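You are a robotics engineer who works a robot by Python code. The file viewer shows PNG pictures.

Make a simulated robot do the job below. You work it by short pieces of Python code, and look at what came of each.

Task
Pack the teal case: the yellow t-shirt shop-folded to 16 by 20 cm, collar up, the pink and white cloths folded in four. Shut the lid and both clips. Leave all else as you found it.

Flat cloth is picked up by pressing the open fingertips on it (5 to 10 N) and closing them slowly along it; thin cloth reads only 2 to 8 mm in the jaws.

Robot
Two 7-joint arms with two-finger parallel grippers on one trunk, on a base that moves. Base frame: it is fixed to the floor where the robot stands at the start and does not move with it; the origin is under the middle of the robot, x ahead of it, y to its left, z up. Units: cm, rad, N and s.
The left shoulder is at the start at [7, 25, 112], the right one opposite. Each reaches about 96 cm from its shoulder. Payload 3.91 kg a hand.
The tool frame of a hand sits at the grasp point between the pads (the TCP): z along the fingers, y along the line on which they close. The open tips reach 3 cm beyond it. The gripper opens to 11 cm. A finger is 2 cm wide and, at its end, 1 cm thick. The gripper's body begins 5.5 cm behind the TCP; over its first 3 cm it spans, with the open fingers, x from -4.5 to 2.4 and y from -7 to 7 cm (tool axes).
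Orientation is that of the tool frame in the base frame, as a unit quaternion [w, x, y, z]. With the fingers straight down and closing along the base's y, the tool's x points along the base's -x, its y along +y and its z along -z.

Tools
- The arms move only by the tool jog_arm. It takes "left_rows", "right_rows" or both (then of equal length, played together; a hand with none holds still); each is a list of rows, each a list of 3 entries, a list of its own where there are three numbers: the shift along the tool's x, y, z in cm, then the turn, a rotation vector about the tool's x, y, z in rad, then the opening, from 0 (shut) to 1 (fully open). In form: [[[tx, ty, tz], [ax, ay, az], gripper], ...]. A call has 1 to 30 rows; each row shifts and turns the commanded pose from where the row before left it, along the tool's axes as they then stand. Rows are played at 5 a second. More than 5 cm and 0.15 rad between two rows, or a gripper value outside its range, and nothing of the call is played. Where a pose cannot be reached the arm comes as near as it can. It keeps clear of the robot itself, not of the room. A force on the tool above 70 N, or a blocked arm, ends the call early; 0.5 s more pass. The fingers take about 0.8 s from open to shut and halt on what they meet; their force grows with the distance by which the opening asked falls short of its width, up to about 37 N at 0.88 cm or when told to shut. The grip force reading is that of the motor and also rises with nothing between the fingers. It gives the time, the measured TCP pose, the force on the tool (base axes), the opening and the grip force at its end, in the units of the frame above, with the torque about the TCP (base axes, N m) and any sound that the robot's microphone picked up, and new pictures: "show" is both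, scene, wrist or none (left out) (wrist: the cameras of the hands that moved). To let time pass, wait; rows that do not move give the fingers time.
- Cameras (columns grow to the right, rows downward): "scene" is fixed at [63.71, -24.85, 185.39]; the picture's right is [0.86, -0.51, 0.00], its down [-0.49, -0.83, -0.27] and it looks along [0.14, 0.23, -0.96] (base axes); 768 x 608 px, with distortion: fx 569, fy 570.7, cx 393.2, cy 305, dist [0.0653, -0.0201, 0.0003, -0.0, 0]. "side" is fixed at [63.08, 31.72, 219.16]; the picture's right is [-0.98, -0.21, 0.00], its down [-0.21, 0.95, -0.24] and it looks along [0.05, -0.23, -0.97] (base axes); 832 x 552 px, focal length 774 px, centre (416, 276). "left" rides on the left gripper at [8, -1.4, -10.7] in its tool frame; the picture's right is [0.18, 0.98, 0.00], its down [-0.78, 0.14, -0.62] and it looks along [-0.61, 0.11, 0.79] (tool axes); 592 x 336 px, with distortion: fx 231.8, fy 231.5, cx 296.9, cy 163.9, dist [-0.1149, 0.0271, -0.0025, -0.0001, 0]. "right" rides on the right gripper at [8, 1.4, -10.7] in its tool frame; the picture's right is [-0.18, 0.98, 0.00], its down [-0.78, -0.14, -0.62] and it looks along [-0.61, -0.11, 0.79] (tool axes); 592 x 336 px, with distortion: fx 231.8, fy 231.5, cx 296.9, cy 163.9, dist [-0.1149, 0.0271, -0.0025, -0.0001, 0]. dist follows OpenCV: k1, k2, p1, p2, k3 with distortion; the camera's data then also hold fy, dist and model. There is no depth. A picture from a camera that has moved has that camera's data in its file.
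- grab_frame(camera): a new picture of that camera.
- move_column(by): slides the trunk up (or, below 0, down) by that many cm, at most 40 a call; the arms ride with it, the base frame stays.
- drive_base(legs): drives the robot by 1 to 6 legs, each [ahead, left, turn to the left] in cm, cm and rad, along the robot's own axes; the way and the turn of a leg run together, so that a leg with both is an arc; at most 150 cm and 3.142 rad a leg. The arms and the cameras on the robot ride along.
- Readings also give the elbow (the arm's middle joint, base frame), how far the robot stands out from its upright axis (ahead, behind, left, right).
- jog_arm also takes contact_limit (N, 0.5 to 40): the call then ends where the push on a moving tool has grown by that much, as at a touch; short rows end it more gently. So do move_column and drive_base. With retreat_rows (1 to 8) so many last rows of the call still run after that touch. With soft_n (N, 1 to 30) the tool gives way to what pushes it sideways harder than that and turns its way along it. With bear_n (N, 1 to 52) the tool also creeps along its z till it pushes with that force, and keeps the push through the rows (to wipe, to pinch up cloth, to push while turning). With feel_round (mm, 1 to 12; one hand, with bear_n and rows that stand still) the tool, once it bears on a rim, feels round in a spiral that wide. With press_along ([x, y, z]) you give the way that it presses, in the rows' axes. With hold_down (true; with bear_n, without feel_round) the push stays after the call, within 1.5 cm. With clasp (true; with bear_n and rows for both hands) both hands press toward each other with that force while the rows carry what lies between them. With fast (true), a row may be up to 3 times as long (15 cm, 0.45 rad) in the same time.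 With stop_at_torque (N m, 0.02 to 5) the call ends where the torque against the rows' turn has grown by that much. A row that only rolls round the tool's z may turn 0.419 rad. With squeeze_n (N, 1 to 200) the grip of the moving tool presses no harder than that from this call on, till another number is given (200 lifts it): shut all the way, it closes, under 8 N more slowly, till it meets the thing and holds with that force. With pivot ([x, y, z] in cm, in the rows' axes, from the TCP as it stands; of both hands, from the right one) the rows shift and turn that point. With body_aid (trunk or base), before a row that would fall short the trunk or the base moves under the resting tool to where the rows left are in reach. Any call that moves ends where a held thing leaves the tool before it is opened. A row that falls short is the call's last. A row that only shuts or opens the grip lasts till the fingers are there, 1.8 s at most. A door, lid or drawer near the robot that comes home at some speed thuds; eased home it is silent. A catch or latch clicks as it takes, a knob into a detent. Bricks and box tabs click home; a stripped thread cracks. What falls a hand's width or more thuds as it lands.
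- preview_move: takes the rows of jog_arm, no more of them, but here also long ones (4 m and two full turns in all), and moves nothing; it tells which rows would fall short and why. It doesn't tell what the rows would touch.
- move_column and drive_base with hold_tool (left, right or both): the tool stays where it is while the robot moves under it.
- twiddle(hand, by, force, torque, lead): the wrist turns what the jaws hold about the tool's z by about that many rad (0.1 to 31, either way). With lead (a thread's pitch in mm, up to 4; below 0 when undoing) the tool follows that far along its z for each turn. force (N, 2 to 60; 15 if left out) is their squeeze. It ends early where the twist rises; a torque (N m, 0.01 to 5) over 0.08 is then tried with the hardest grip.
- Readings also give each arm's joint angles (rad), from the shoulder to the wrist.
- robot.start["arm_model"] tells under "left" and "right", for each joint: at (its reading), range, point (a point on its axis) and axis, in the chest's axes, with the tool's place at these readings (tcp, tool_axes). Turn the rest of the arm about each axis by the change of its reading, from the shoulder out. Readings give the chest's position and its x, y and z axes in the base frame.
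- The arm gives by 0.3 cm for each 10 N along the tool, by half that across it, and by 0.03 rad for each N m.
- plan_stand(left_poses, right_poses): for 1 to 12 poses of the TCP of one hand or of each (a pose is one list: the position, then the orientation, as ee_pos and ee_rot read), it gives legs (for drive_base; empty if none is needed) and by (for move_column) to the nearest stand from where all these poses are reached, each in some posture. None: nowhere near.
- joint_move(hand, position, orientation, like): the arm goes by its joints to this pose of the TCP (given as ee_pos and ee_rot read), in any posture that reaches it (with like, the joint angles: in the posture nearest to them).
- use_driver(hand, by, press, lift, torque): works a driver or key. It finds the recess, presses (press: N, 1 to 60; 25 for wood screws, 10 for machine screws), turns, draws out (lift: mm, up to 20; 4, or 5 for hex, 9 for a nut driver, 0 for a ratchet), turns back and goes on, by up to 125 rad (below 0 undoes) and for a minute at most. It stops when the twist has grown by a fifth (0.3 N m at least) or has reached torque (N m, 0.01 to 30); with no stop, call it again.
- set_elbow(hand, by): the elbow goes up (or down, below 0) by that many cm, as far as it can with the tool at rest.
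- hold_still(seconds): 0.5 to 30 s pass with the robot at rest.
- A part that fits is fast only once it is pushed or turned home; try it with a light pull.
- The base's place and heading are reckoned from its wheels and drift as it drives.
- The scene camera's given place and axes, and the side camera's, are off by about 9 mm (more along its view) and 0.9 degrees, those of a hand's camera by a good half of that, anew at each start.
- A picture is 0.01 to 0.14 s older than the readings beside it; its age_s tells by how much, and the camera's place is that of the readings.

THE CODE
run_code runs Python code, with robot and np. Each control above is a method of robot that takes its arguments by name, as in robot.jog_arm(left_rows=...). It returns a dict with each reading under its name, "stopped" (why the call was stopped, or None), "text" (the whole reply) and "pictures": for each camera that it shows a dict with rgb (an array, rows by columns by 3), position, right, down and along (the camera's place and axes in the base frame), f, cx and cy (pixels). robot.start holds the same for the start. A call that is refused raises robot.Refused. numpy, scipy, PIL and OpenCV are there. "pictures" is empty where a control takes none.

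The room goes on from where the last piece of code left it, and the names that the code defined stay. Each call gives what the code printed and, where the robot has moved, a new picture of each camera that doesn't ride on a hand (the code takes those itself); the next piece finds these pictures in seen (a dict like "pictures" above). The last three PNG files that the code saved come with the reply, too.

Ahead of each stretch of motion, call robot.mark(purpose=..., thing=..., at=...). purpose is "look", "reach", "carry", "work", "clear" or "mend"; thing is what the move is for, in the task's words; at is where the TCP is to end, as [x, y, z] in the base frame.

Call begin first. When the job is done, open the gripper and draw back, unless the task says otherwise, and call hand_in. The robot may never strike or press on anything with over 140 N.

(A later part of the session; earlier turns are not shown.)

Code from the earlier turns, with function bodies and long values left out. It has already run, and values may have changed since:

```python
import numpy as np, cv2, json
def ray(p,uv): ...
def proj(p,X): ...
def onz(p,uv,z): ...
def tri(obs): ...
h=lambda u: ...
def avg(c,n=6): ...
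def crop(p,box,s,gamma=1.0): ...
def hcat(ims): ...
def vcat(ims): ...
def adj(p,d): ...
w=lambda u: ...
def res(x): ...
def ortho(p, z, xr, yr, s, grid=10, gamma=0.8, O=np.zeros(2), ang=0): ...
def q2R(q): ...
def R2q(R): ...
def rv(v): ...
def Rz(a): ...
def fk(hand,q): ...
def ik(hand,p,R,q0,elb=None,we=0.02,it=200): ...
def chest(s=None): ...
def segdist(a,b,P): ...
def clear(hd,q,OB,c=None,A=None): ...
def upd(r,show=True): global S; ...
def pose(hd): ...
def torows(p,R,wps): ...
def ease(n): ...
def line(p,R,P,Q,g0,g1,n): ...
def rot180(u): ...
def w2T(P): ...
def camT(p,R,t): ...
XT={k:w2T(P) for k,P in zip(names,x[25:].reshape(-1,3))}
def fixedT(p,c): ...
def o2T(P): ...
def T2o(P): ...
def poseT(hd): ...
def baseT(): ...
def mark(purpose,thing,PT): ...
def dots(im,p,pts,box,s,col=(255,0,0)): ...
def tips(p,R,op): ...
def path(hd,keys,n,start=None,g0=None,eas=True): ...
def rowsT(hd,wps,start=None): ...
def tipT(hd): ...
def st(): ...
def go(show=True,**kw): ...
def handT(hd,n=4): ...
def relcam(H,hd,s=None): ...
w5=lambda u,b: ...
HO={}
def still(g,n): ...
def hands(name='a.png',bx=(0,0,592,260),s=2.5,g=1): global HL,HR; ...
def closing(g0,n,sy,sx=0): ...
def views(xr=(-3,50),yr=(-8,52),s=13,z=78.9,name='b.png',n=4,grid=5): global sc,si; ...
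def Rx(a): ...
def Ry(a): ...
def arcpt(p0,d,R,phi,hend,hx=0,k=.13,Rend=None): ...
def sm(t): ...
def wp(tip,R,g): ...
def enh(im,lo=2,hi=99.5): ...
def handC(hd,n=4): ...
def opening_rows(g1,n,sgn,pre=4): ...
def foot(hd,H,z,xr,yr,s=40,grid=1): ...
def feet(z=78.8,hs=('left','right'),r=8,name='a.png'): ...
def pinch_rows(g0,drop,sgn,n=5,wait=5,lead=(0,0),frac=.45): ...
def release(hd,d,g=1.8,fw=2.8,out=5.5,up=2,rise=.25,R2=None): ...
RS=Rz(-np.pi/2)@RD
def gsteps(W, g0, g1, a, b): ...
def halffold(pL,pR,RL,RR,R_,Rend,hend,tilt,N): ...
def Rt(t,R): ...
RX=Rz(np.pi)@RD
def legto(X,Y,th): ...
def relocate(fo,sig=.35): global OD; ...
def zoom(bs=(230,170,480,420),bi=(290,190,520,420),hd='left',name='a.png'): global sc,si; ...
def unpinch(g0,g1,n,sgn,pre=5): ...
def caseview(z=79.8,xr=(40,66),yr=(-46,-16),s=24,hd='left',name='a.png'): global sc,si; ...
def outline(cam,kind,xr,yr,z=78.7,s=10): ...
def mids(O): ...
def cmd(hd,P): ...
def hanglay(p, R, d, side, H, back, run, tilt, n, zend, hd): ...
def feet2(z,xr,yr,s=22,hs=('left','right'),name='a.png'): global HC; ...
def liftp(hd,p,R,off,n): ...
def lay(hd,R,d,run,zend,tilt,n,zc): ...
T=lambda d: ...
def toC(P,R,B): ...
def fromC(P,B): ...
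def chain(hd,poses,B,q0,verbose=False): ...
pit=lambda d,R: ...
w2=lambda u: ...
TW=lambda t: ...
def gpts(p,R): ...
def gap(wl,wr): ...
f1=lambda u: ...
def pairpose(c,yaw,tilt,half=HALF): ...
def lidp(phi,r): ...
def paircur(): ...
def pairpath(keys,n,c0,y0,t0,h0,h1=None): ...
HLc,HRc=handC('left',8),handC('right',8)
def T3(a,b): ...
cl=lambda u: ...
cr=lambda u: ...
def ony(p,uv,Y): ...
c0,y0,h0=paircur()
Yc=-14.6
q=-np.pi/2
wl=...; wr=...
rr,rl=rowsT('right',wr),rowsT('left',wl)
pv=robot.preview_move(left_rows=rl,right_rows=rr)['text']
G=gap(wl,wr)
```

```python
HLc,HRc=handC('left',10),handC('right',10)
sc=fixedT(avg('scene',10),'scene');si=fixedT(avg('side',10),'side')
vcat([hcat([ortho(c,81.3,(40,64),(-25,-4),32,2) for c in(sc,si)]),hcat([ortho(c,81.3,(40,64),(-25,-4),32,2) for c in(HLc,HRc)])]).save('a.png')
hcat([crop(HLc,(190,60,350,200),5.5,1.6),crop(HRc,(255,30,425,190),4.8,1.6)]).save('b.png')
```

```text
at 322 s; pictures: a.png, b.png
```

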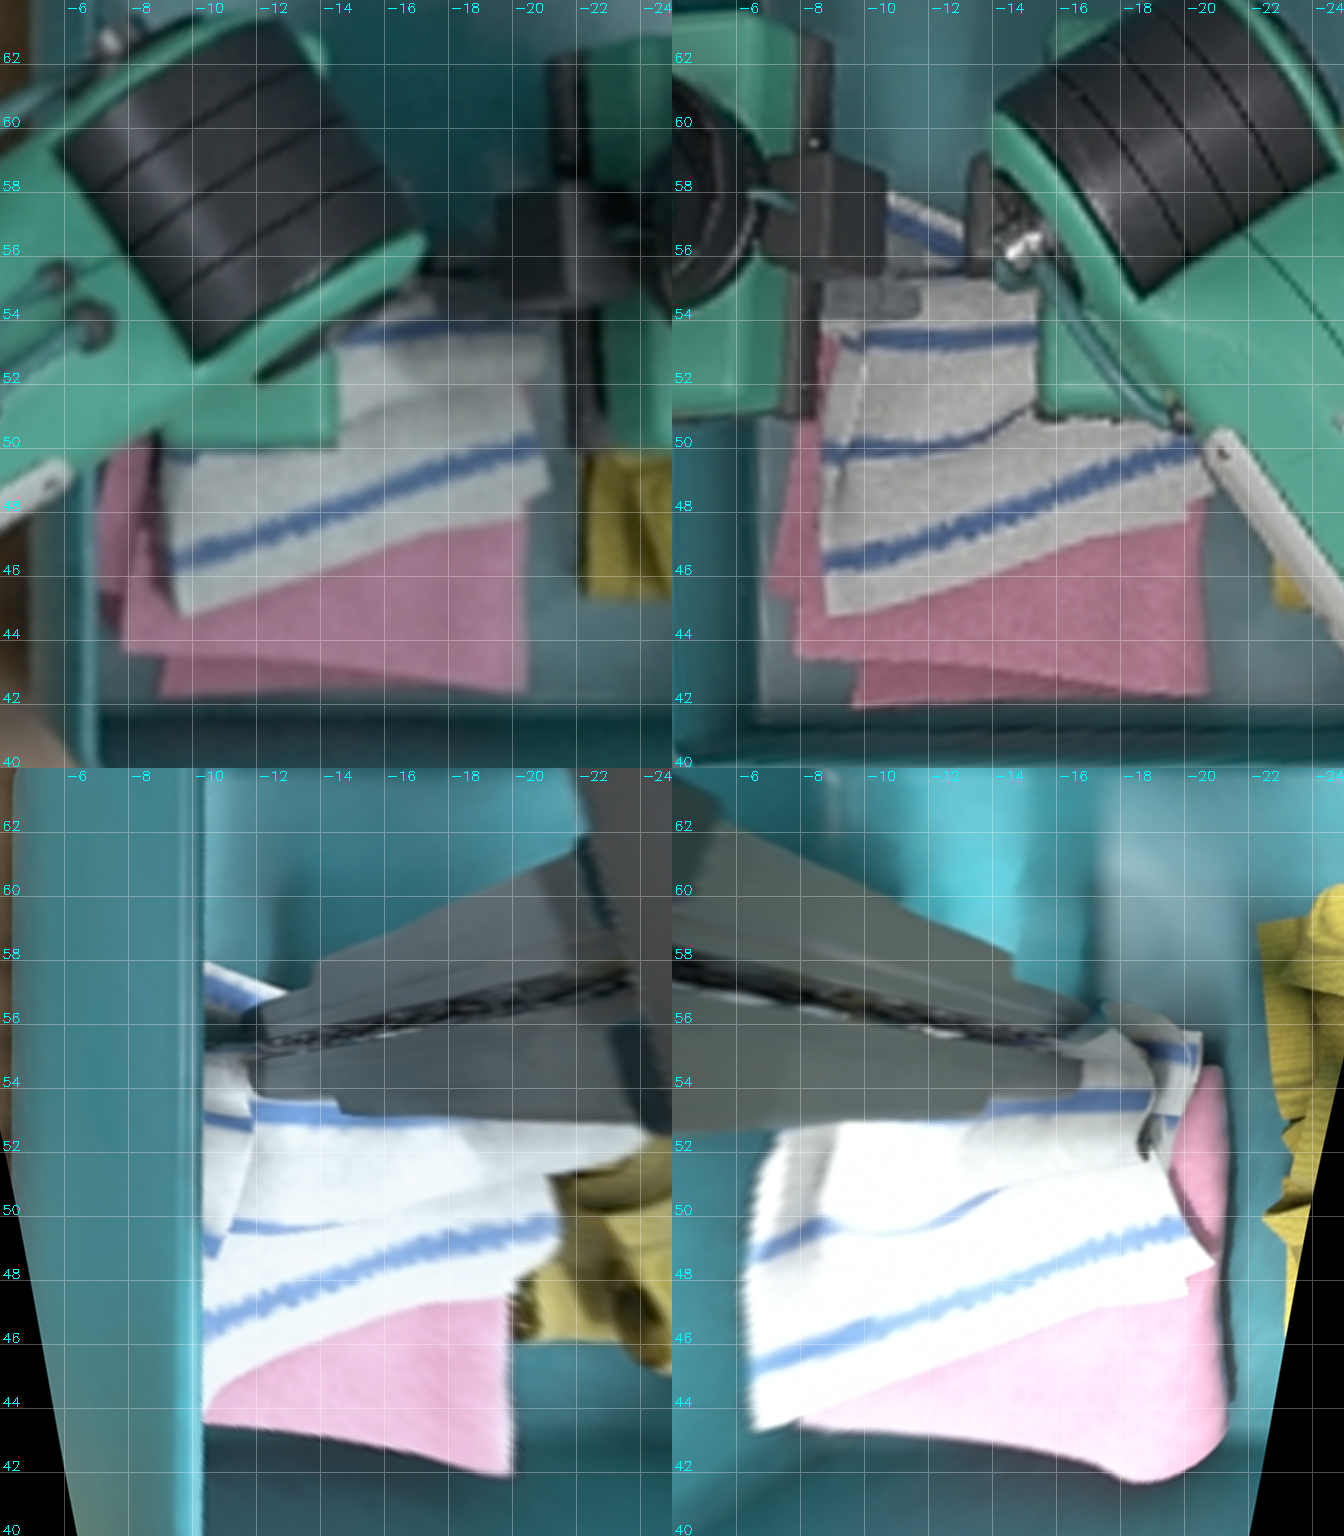

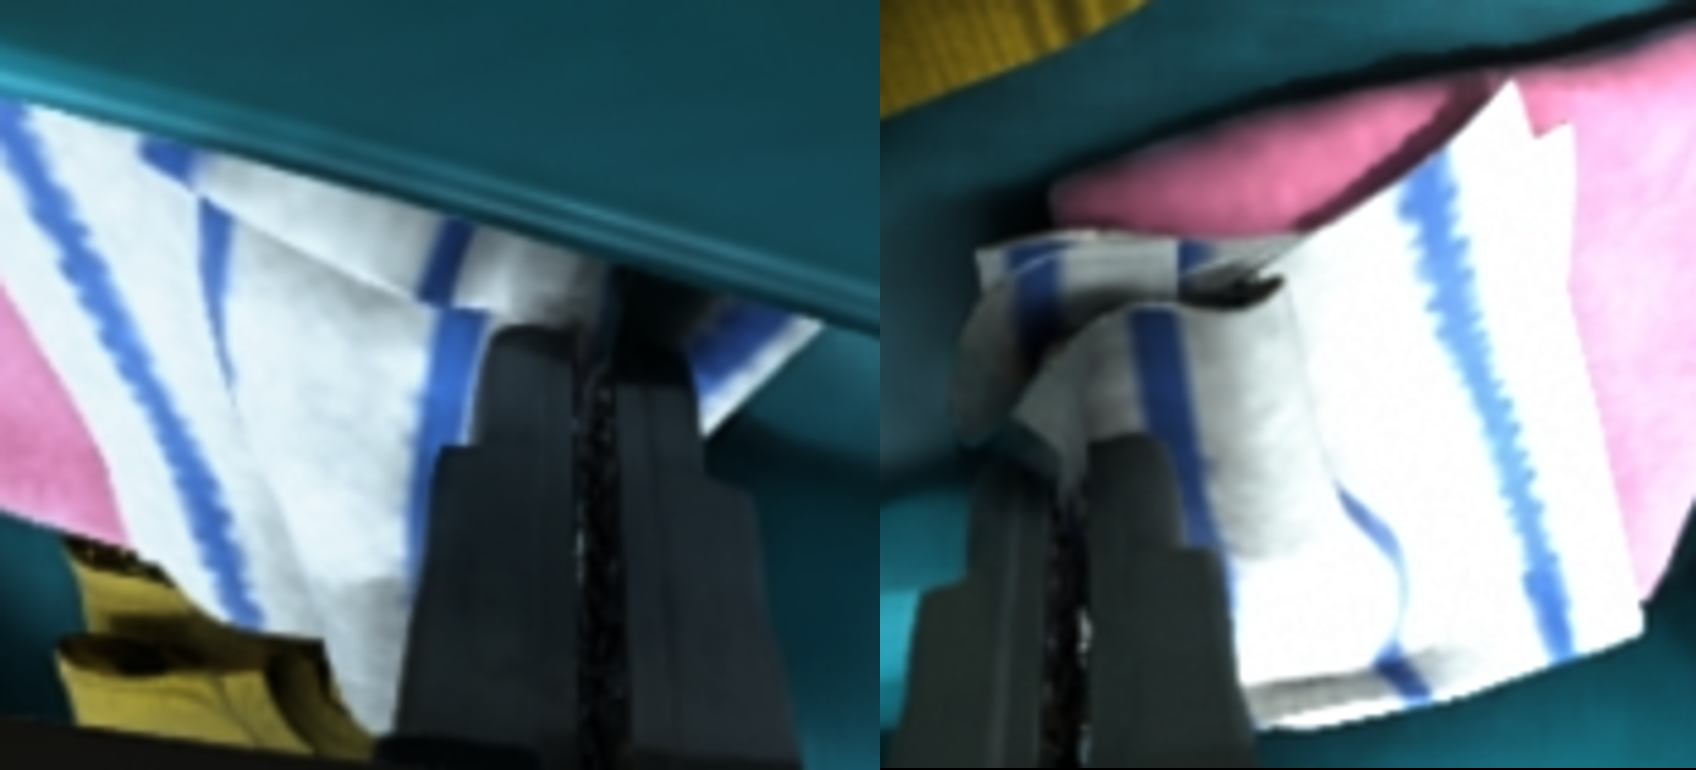

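```python
c0,y0,h0=paircur()
wl,wr=pairpath([(.5,(52.5,Yc,89.5),q,-7),(1,(48.3,Yc,94),q,-5)],16,c0,y0,-10,h0)
rr,rl=rowsT('right',wr),rowsT('left',wl)
pv=robot.preview_move(left_rows=rl,right_rows=rr)['text'];print(pv);G=gap(wl,wr);print(min(G))
def look2():
    global HLc,HRc,sc,si
    HLc,HRc=handC('left',6),handC('right',6)
    vcat([crop(H,(60,0,532,230),2.8,1.2) for H in(HLc,HRc)]).save('a.png')
    sc=fixedT(avg('scene',6),'scene');si=fixedT(avg('side',6),'side')
    hcat([crop(sc,(270,180,480,390),3.8),crop(si,(290,200,480,410),3.8)]).save('b.png')
if pv.startswith('every row') and min(G)>1.3:
    mark('mend','white cloth',wl[-1][0])
    r=go(left_rows=rl,right_rows=rr)
    look2()
```

```text
every row is in reach
2.0
t 325.7 stopped None
  > left joints allow a turn about the tool's z of: [2.793, -3.491]
  > right joints allow a turn about the tool's z of: [0.524, -5.411]
  left tip [ 48.67 -11.83  93.99] z [-0.08 -0.26 -0.96] x [-0.03  0.97 -0.26] F [ 0.4 -0.1  0.1] op 0.28 gf 6.1 q [1.0, 0.64, -1.1, 1.83, 1.31, -1.54, -0.25] el [ 38.  28. 109.]
  right tip [ 48.03 -17.53  94.08] z [-0.09  0.25 -0.96] x [-0.03 -0.97 -0.25] F [ 0.6  0.4 -0.1] op 0.31 gf 5.9 q [1.17, 0.24, -1.28, 1.51, -1.76, 1.56, 2.53] el [ 26. -51. 111.]
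at 326 s; pictures: scene, side, a.png, b.png
```

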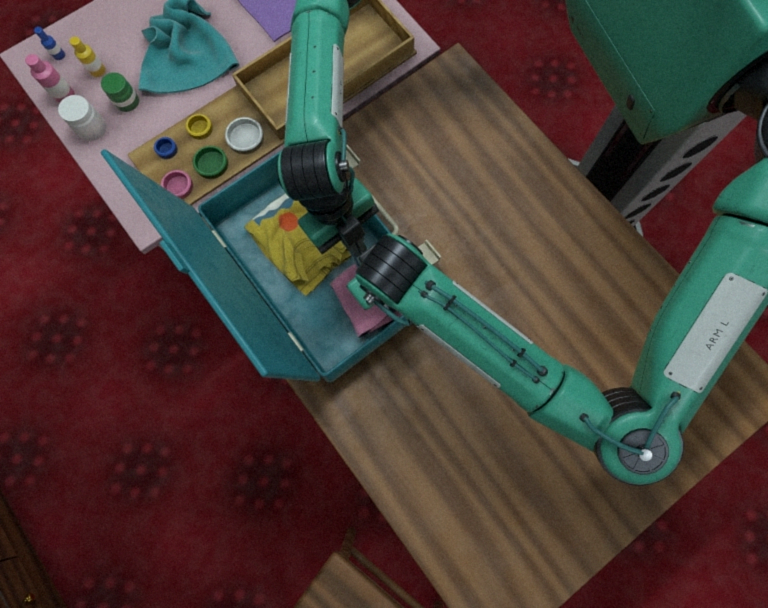

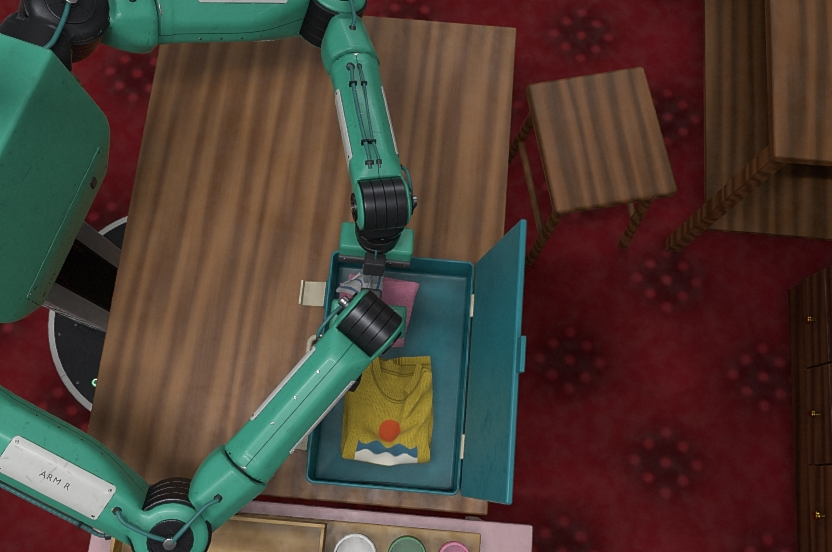

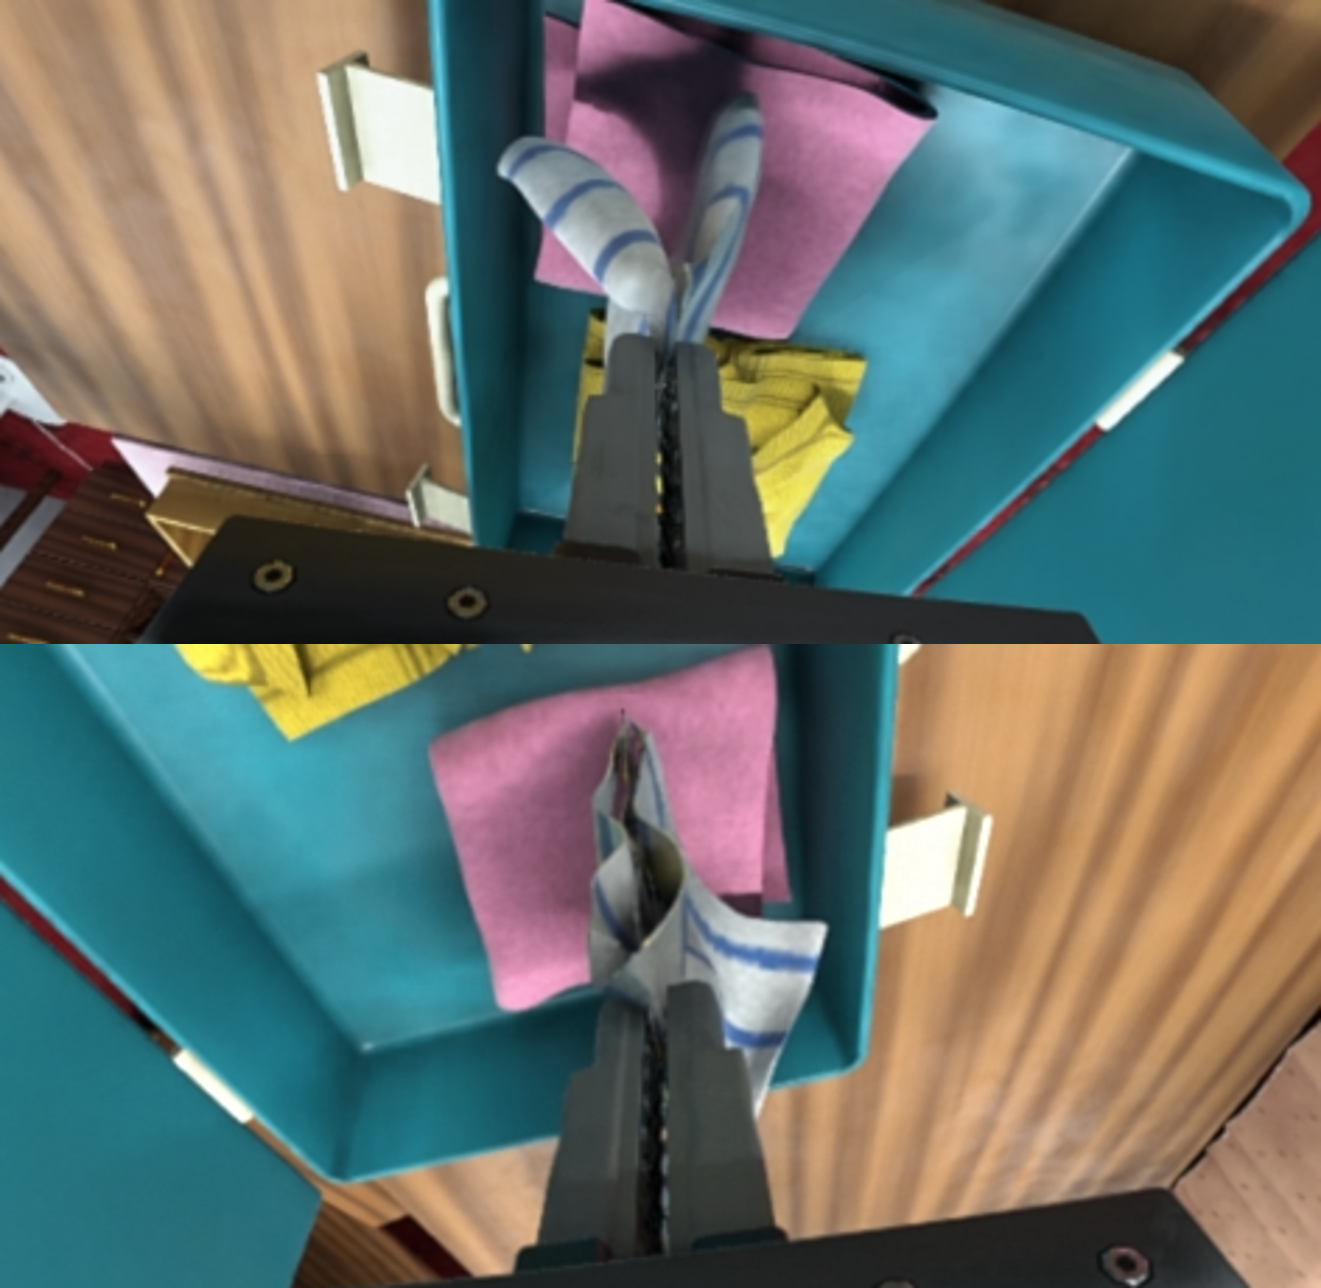

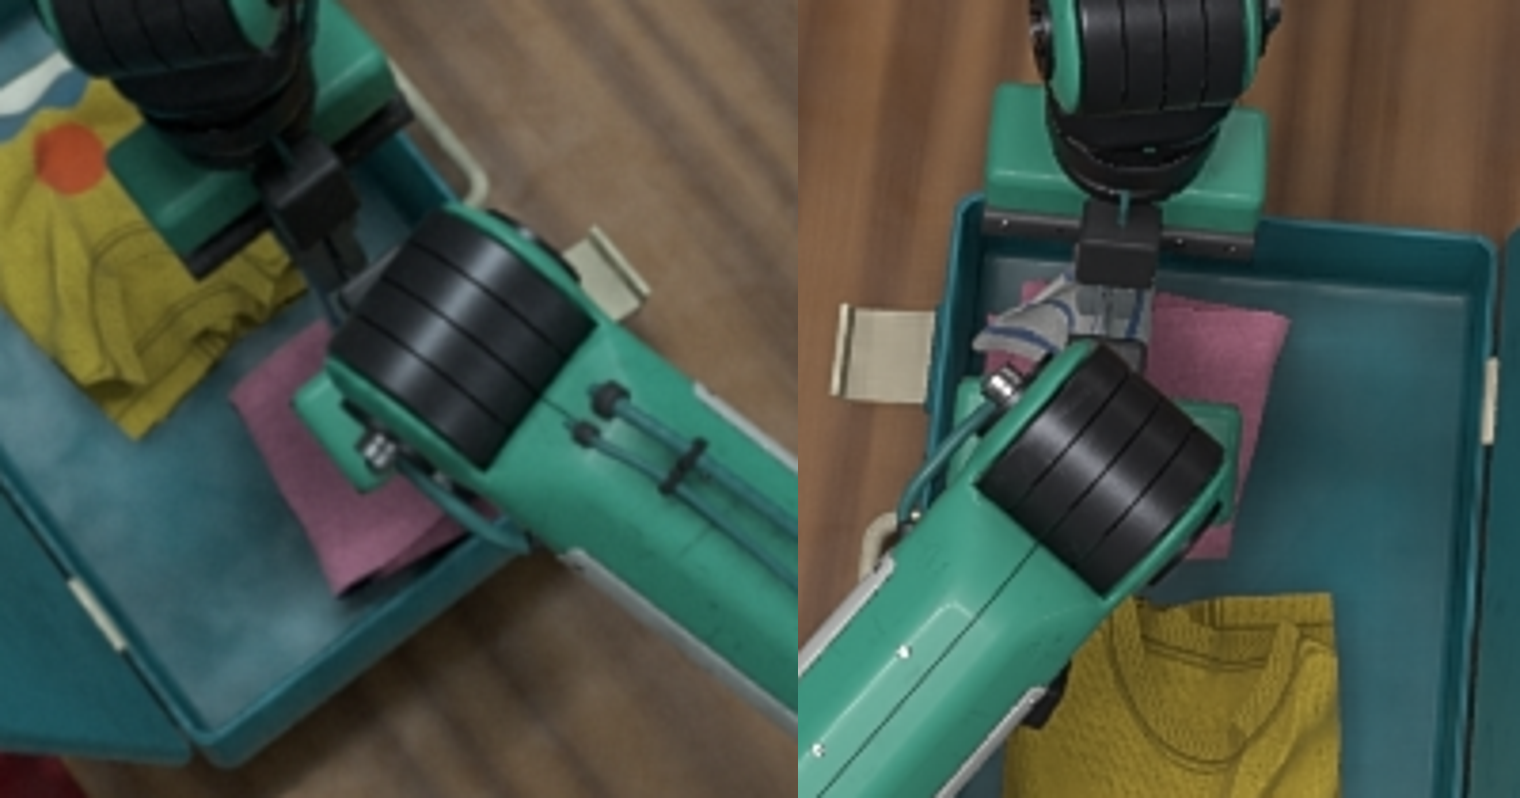

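```python
c0,y0,h0=paircur()
wl,wr=pairpath([(.38,(46.4,Yc,92.0),q,-19),(.58,(47.1,Yc,90.2),q,-20),(1,(52.3,Yc,88.2),q,-17)],20,c0,y0,-5,h0)
rr,rl=rowsT('right',wr),rowsT('left',wl)
pv=robot.preview_move(left_rows=rl,right_rows=rr)['text'];print(pv);G=gap(wl,wr);print(min(G))
def lidgap(W,hd):
    o=[]
    for p,R,_ in W:
        P=gpts(p+HO[hd],R);m=(P[:,1]<-4)&(P[:,2]<114);o.append(round(float((66+np.maximum(P[m,2]-87.7,0)*.19-P[m,0]).min()),1))
    return o
print(min(lidgap(wl,'left')),min(lidgap(wr,'right')))
if pv.startswith('every row') and min(G)>1.3:
    mark('carry','white cloth',(57.5,-11.6,85.3))
    r=go(left_rows=rl,right_rows=rr)
    look2()
```

```text
every row is in reach
1.9
5.1 5.2
t 330.6 stopped None
  > left joints allow a turn about the tool's z of: [2.443, -3.491]
  > right joints allow a turn about the tool's z of: [0.698, -5.236]
  left tip [ 52.59 -11.71  88.11] z [-0.29 -0.26 -0.92] x [-0.07  0.97 -0.25] F [0.2 0.3 0.4] op 0.28 gf 6.5 q [0.98, 0.55, -1.1, 1.49, 1.44, -1.56, -0.48] el [ 38.  25. 107.]
  right tip [ 51.98 -17.33  88.17] z [-0.29  0.26 -0.92] x [-0.08 -0.97 -0.25] F [0.1 0.2 0.1] op 0.28 gf 6.5 q [1.16, 0.08, -1.31, 1.07, -1.65, 1.61, 2.31] el [ 28. -45. 110.]
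at 331 s; pictures: scene, side, a.png, b.png
```

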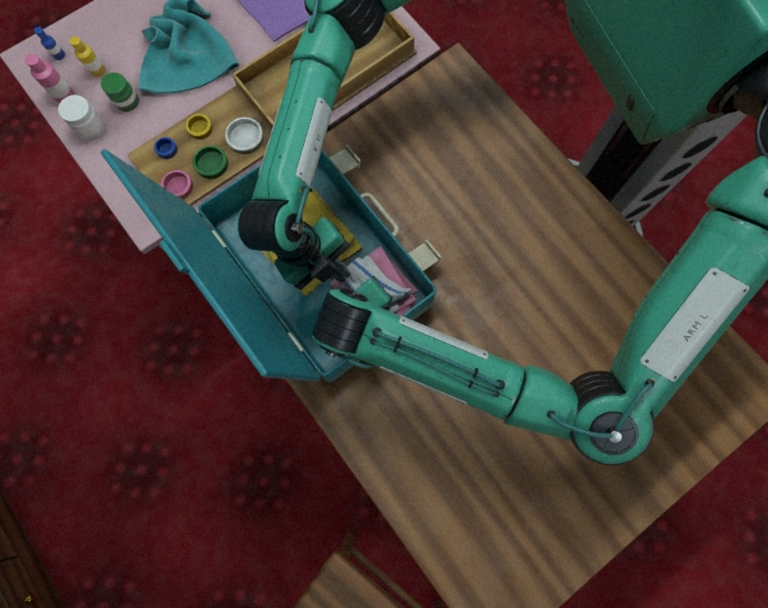

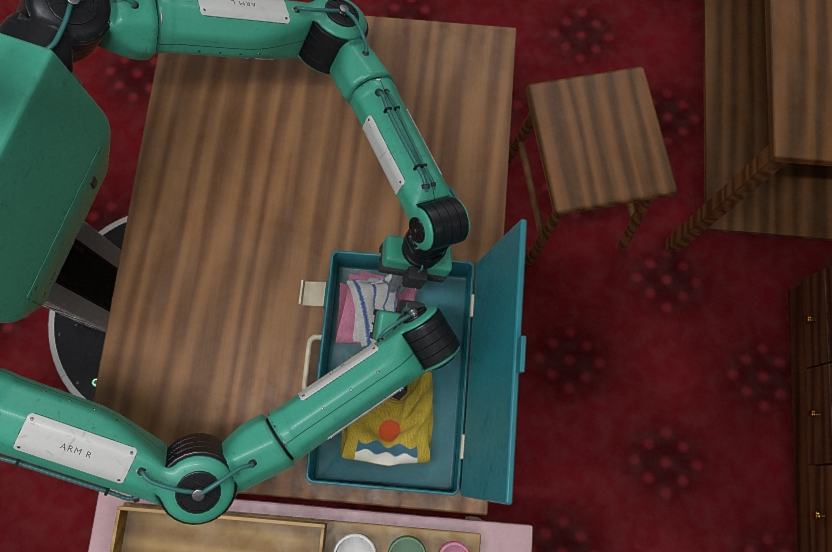

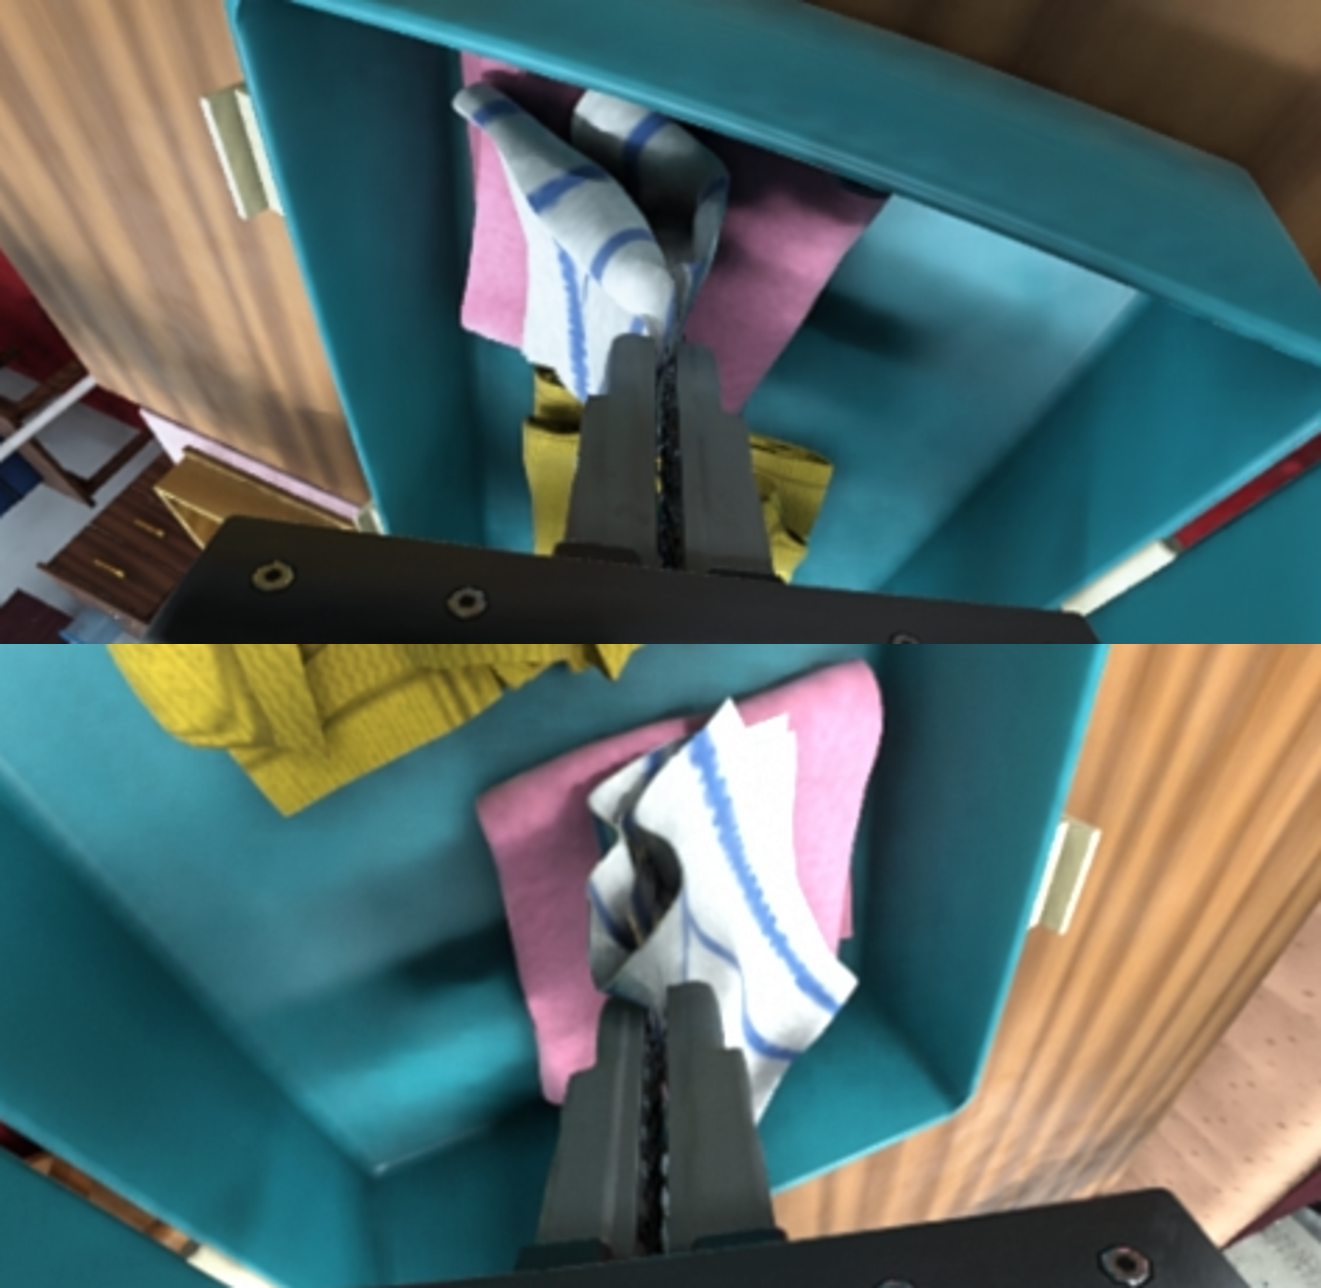

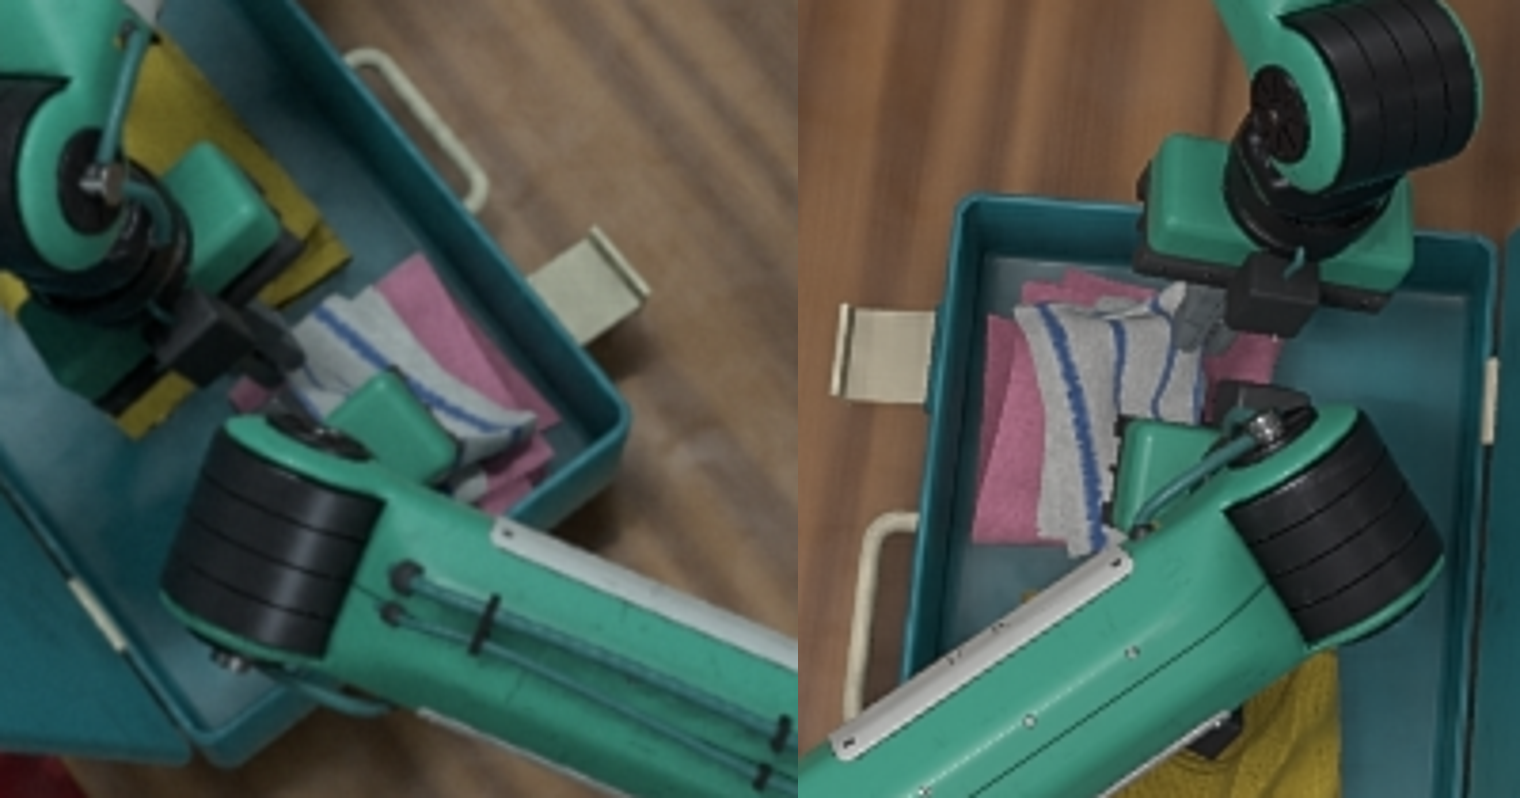

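```python
c0,y0,h0=paircur()
wl,wr=pairpath([(.5,(56.1,Yc,86.1),q,-7),(1,(58.7,Yc,83.0),q,2)],14,c0,y0,-17,h0)
rr,rl=rowsT('right',wr),rowsT('left',wl)
pv=robot.preview_move(left_rows=rl,right_rows=rr)['text'];print(pv);G=gap(wl,wr);print(min(G))
lg=min(min(lidgap(wl,'left')),min(lidgap(wr,'right')));print(lg)
if pv.startswith('every row') and min(G)>1.3 and lg>=1.1:
    r=go(left_rows=rl,right_rows=rr)
    look2()
    hcat([ortho(c,81.3,(40,64),(-25,-4),28,2) for c in(sc,si,HRc)]).save('c.png')
```

```text
every row is in reach
1.9
1.2
t 334.0 stopped None
  > left joints allow a turn about the tool's z of: [2.443, -4.189]
  > right joints allow a turn about the tool's z of: [0.873, -5.236]
  left tip [ 58.97 -11.77  83.04] z [ 0.03 -0.27 -0.96] x [ 0.    0.96 -0.27] F [-0.  -0.1  0.7] op 0.28 gf 6.4 q [0.95, 0.56, -1.16, 1.46, 1.15, -1.3, -0.54] el [ 38.  25. 106.]
  right tip [ 58.38 -17.47  83.02] z [ 0.04  0.26 -0.96] x [ 0.01 -0.97 -0.26] F [0.1 0.7 0.3] op 0.31 gf 6.3 q [1.12, 0.08, -1.36, 1.04, -1.86, 1.28, 2.22] el [ 27. -45. 109.]
at 334 s; pictures: scene, side, a.png, b.png, c.png
```

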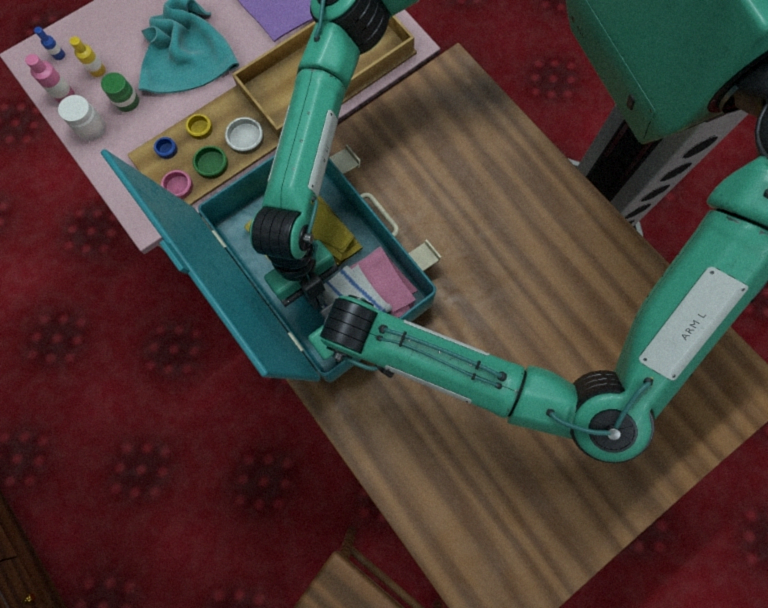

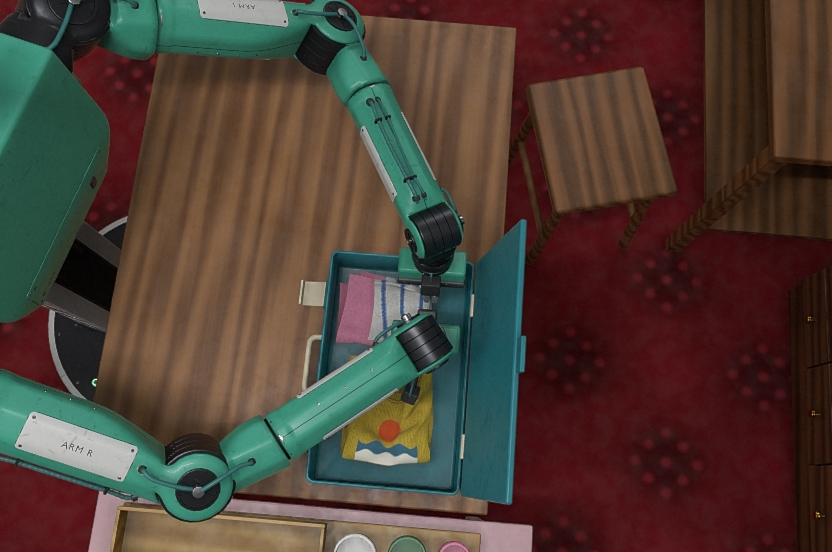

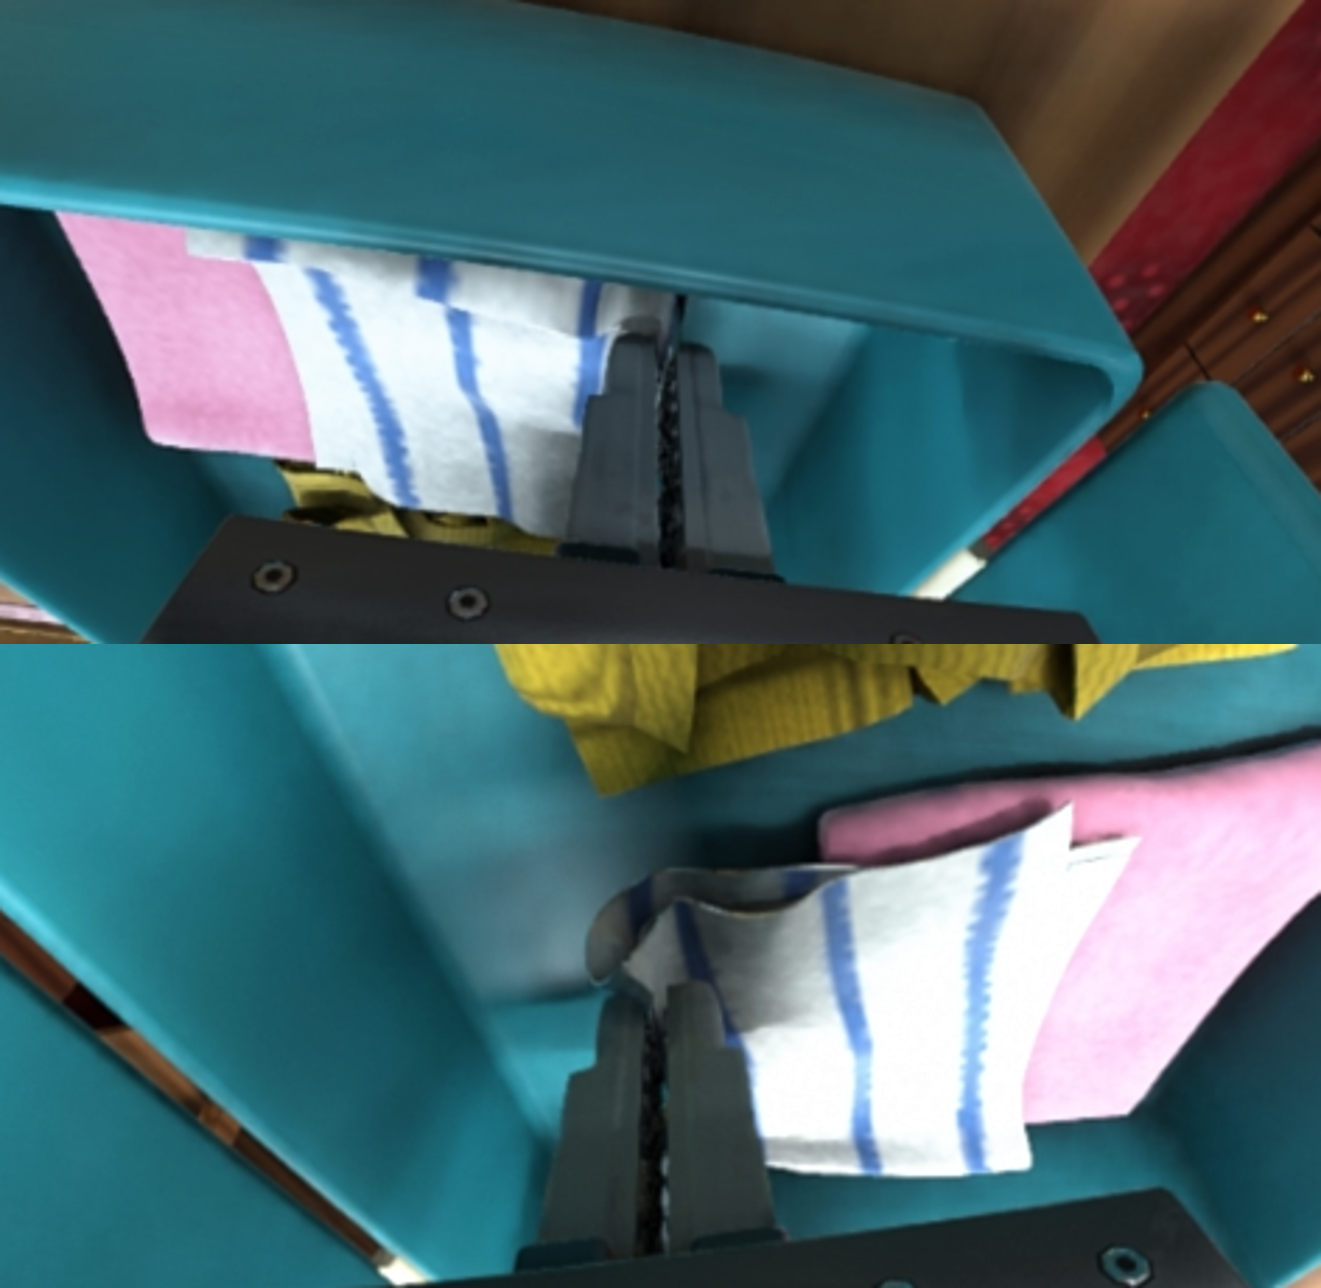

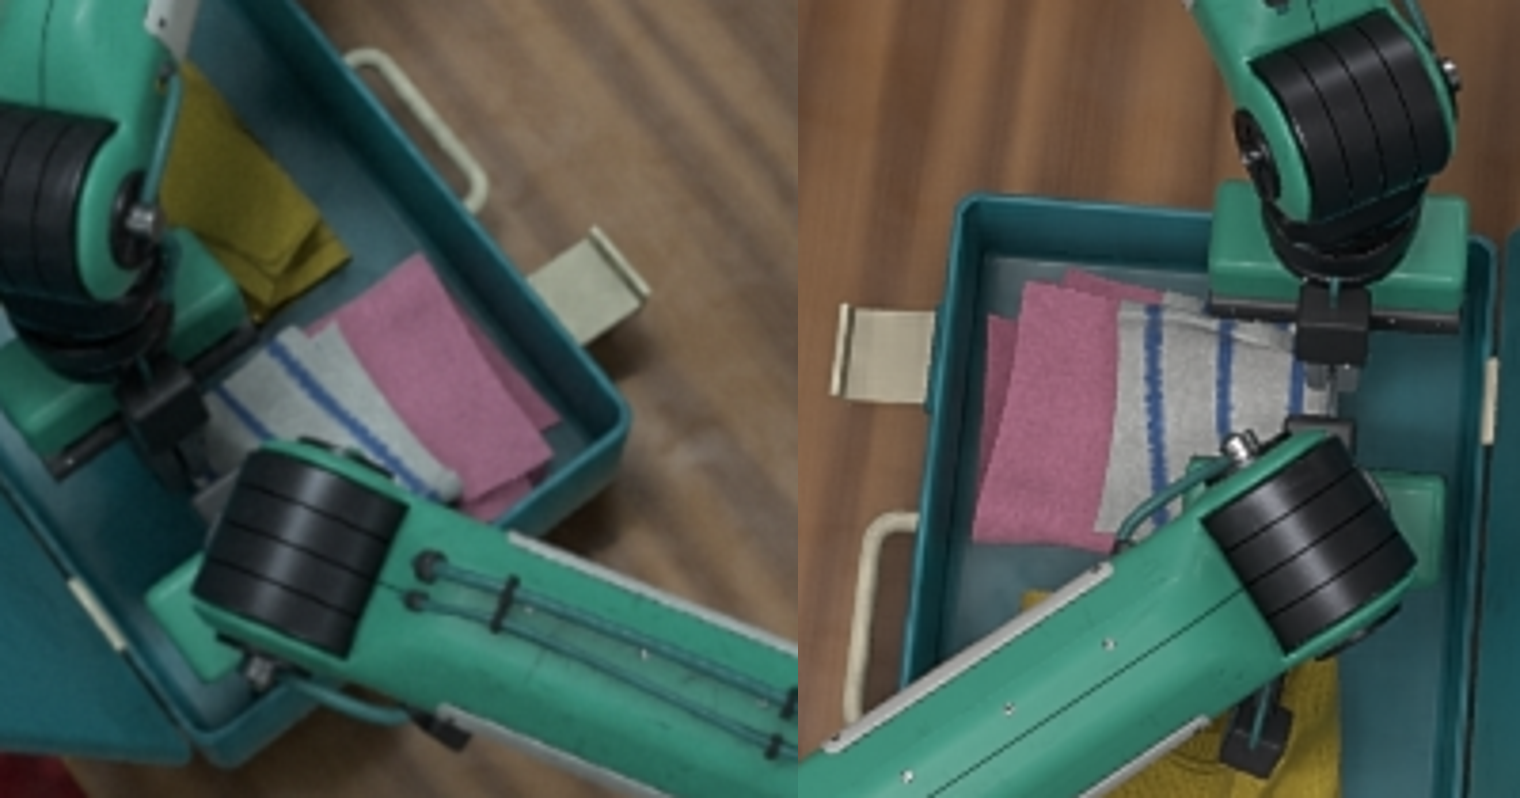

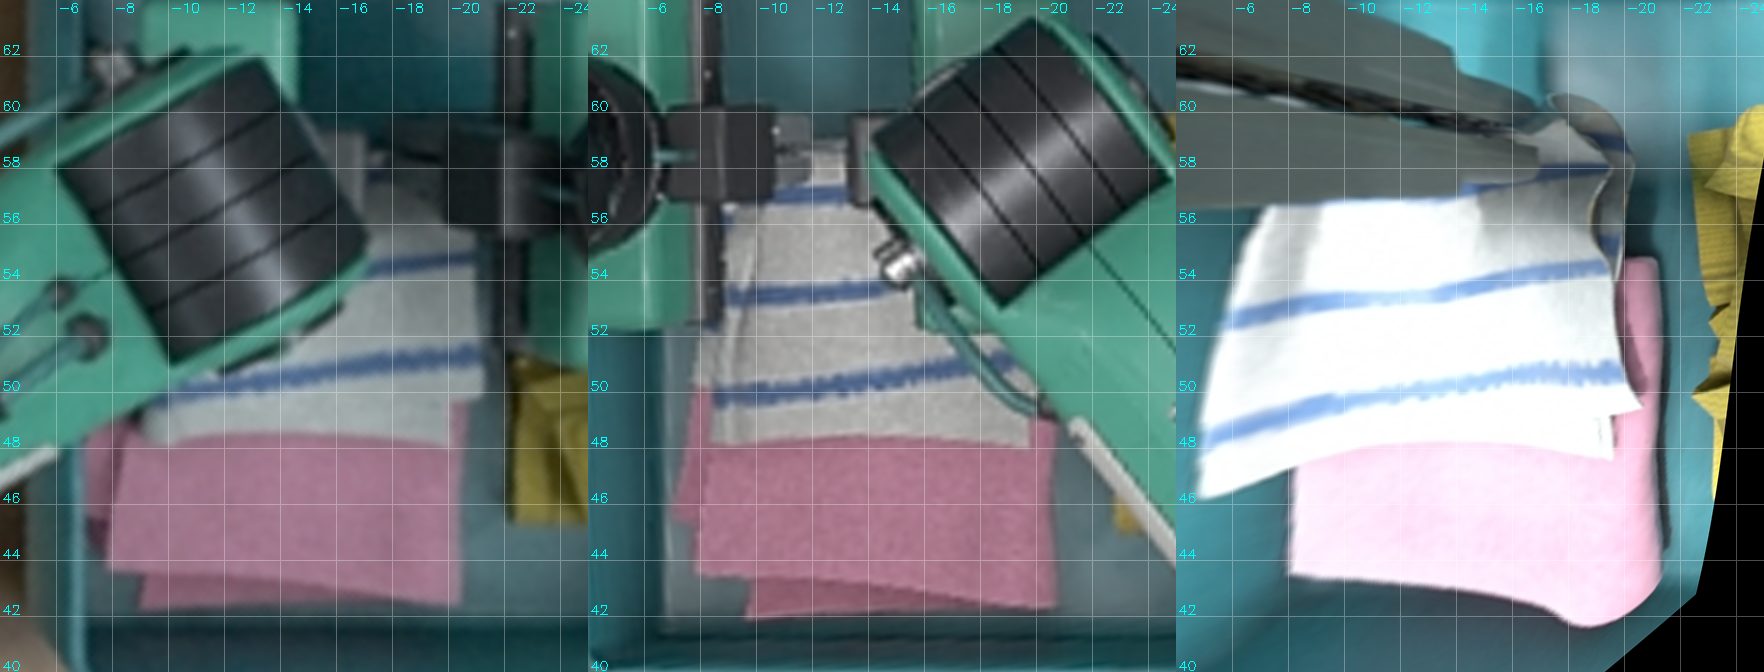

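```python
c0,y0,h0=paircur()
wl,wr=pairpath([(.3,(59.2,Yc,82.2),q,5),(.55,(59.7,Yc,82.3),q,8),(.8,(60.4,Yc,83.8),q,12),(1,(60,Yc,86.5),q,12)],12,c0,y0,2,h0)
wl=gsteps(wl,0,2.4,4,5);wr=gsteps(wr,0,2.4,4,5)
wl+=gsteps(path('left',[(1,cmd('left',(53,-9,96)),Rx(np.radians(-10))@RS,0)],9,start=wl[-1][:2],g0=2.4),2.4,2.4,0,1)
wr+=gsteps(path('right',[(1,cmd('right',(51,-23,96)),Rx(np.radians(10))@Rz(-1.3)@RX,0)],9,start=wr[-1][:2],g0=2.4),2.4,2.4,0,1)
rr,rl=rowsT('right',wr),rowsT('left',wl)
pv=robot.preview_move(left_rows=rl,right_rows=rr)['text'];print(pv);G=gap(wl,wr);print(G)
lg=min(min(lidgap(wl[:14],'left')),min(lidgap(wr[:14],'right')));print(lg,wl[-1][1][:,2],wr[-1][1][:,2])
if pv.startswith('every row') and min(G)>1.3 and lg>=.9:
    mark('clear','white cloth',wl[-1][0])
    r=go(left_rows=rl,right_rows=rr)
    look2()
    hcat([ortho(c,81.3,(40,64),(-25,-4),24,2) for c in(sc,si,HLc,HRc)]).save('c.png')
```

```text
every row is in reach
[1.9, 1.9, 1.9, 1.9, 1.9, 1.9, 1.9, 1.9, 1.9, 1.9, 1.9, 1.9, 2.3, 2.9, 3.7, 4.5, 5.3, 6.1, 6.9, 7.5, 7.8]
1.0 [-4.16333634e-17 -1.73648178e-01 -9.84807753e-01] [ 2.77555756e-17  1.73648178e-01 -9.84807753e-01]
t 338.8 stopped None
  > left joints allow a turn about the tool's z of: [2.618, -3.491]
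  > right joints allow a turn about the tool's z of: [1.047, -5.061]
  left tip [53.27 -9.28 96.02] z [ 0.   -0.17 -0.99] x [ 0.    0.99 -0.17] F [0.2 0.5 0.1] op 2.44 gf 0.0 q [1.09, 0.65, -1.12, 1.77, 1.27, -1.61, -0.32] el [ 39.  28. 111.]
  right tip [ 50.71 -22.76  96.01] z [ 0.    0.17 -0.99] x [ 0.27 -0.95 -0.16] F [0.3 0.1 0.3] op 2.41 gf 0.0 q [1.26, 0.32, -1.34, 1.52, -1.77, 1.54, 2.21] el [ 26. -54. 115.]
at 339 s; pictures: scene, side, a.png, b.png
```

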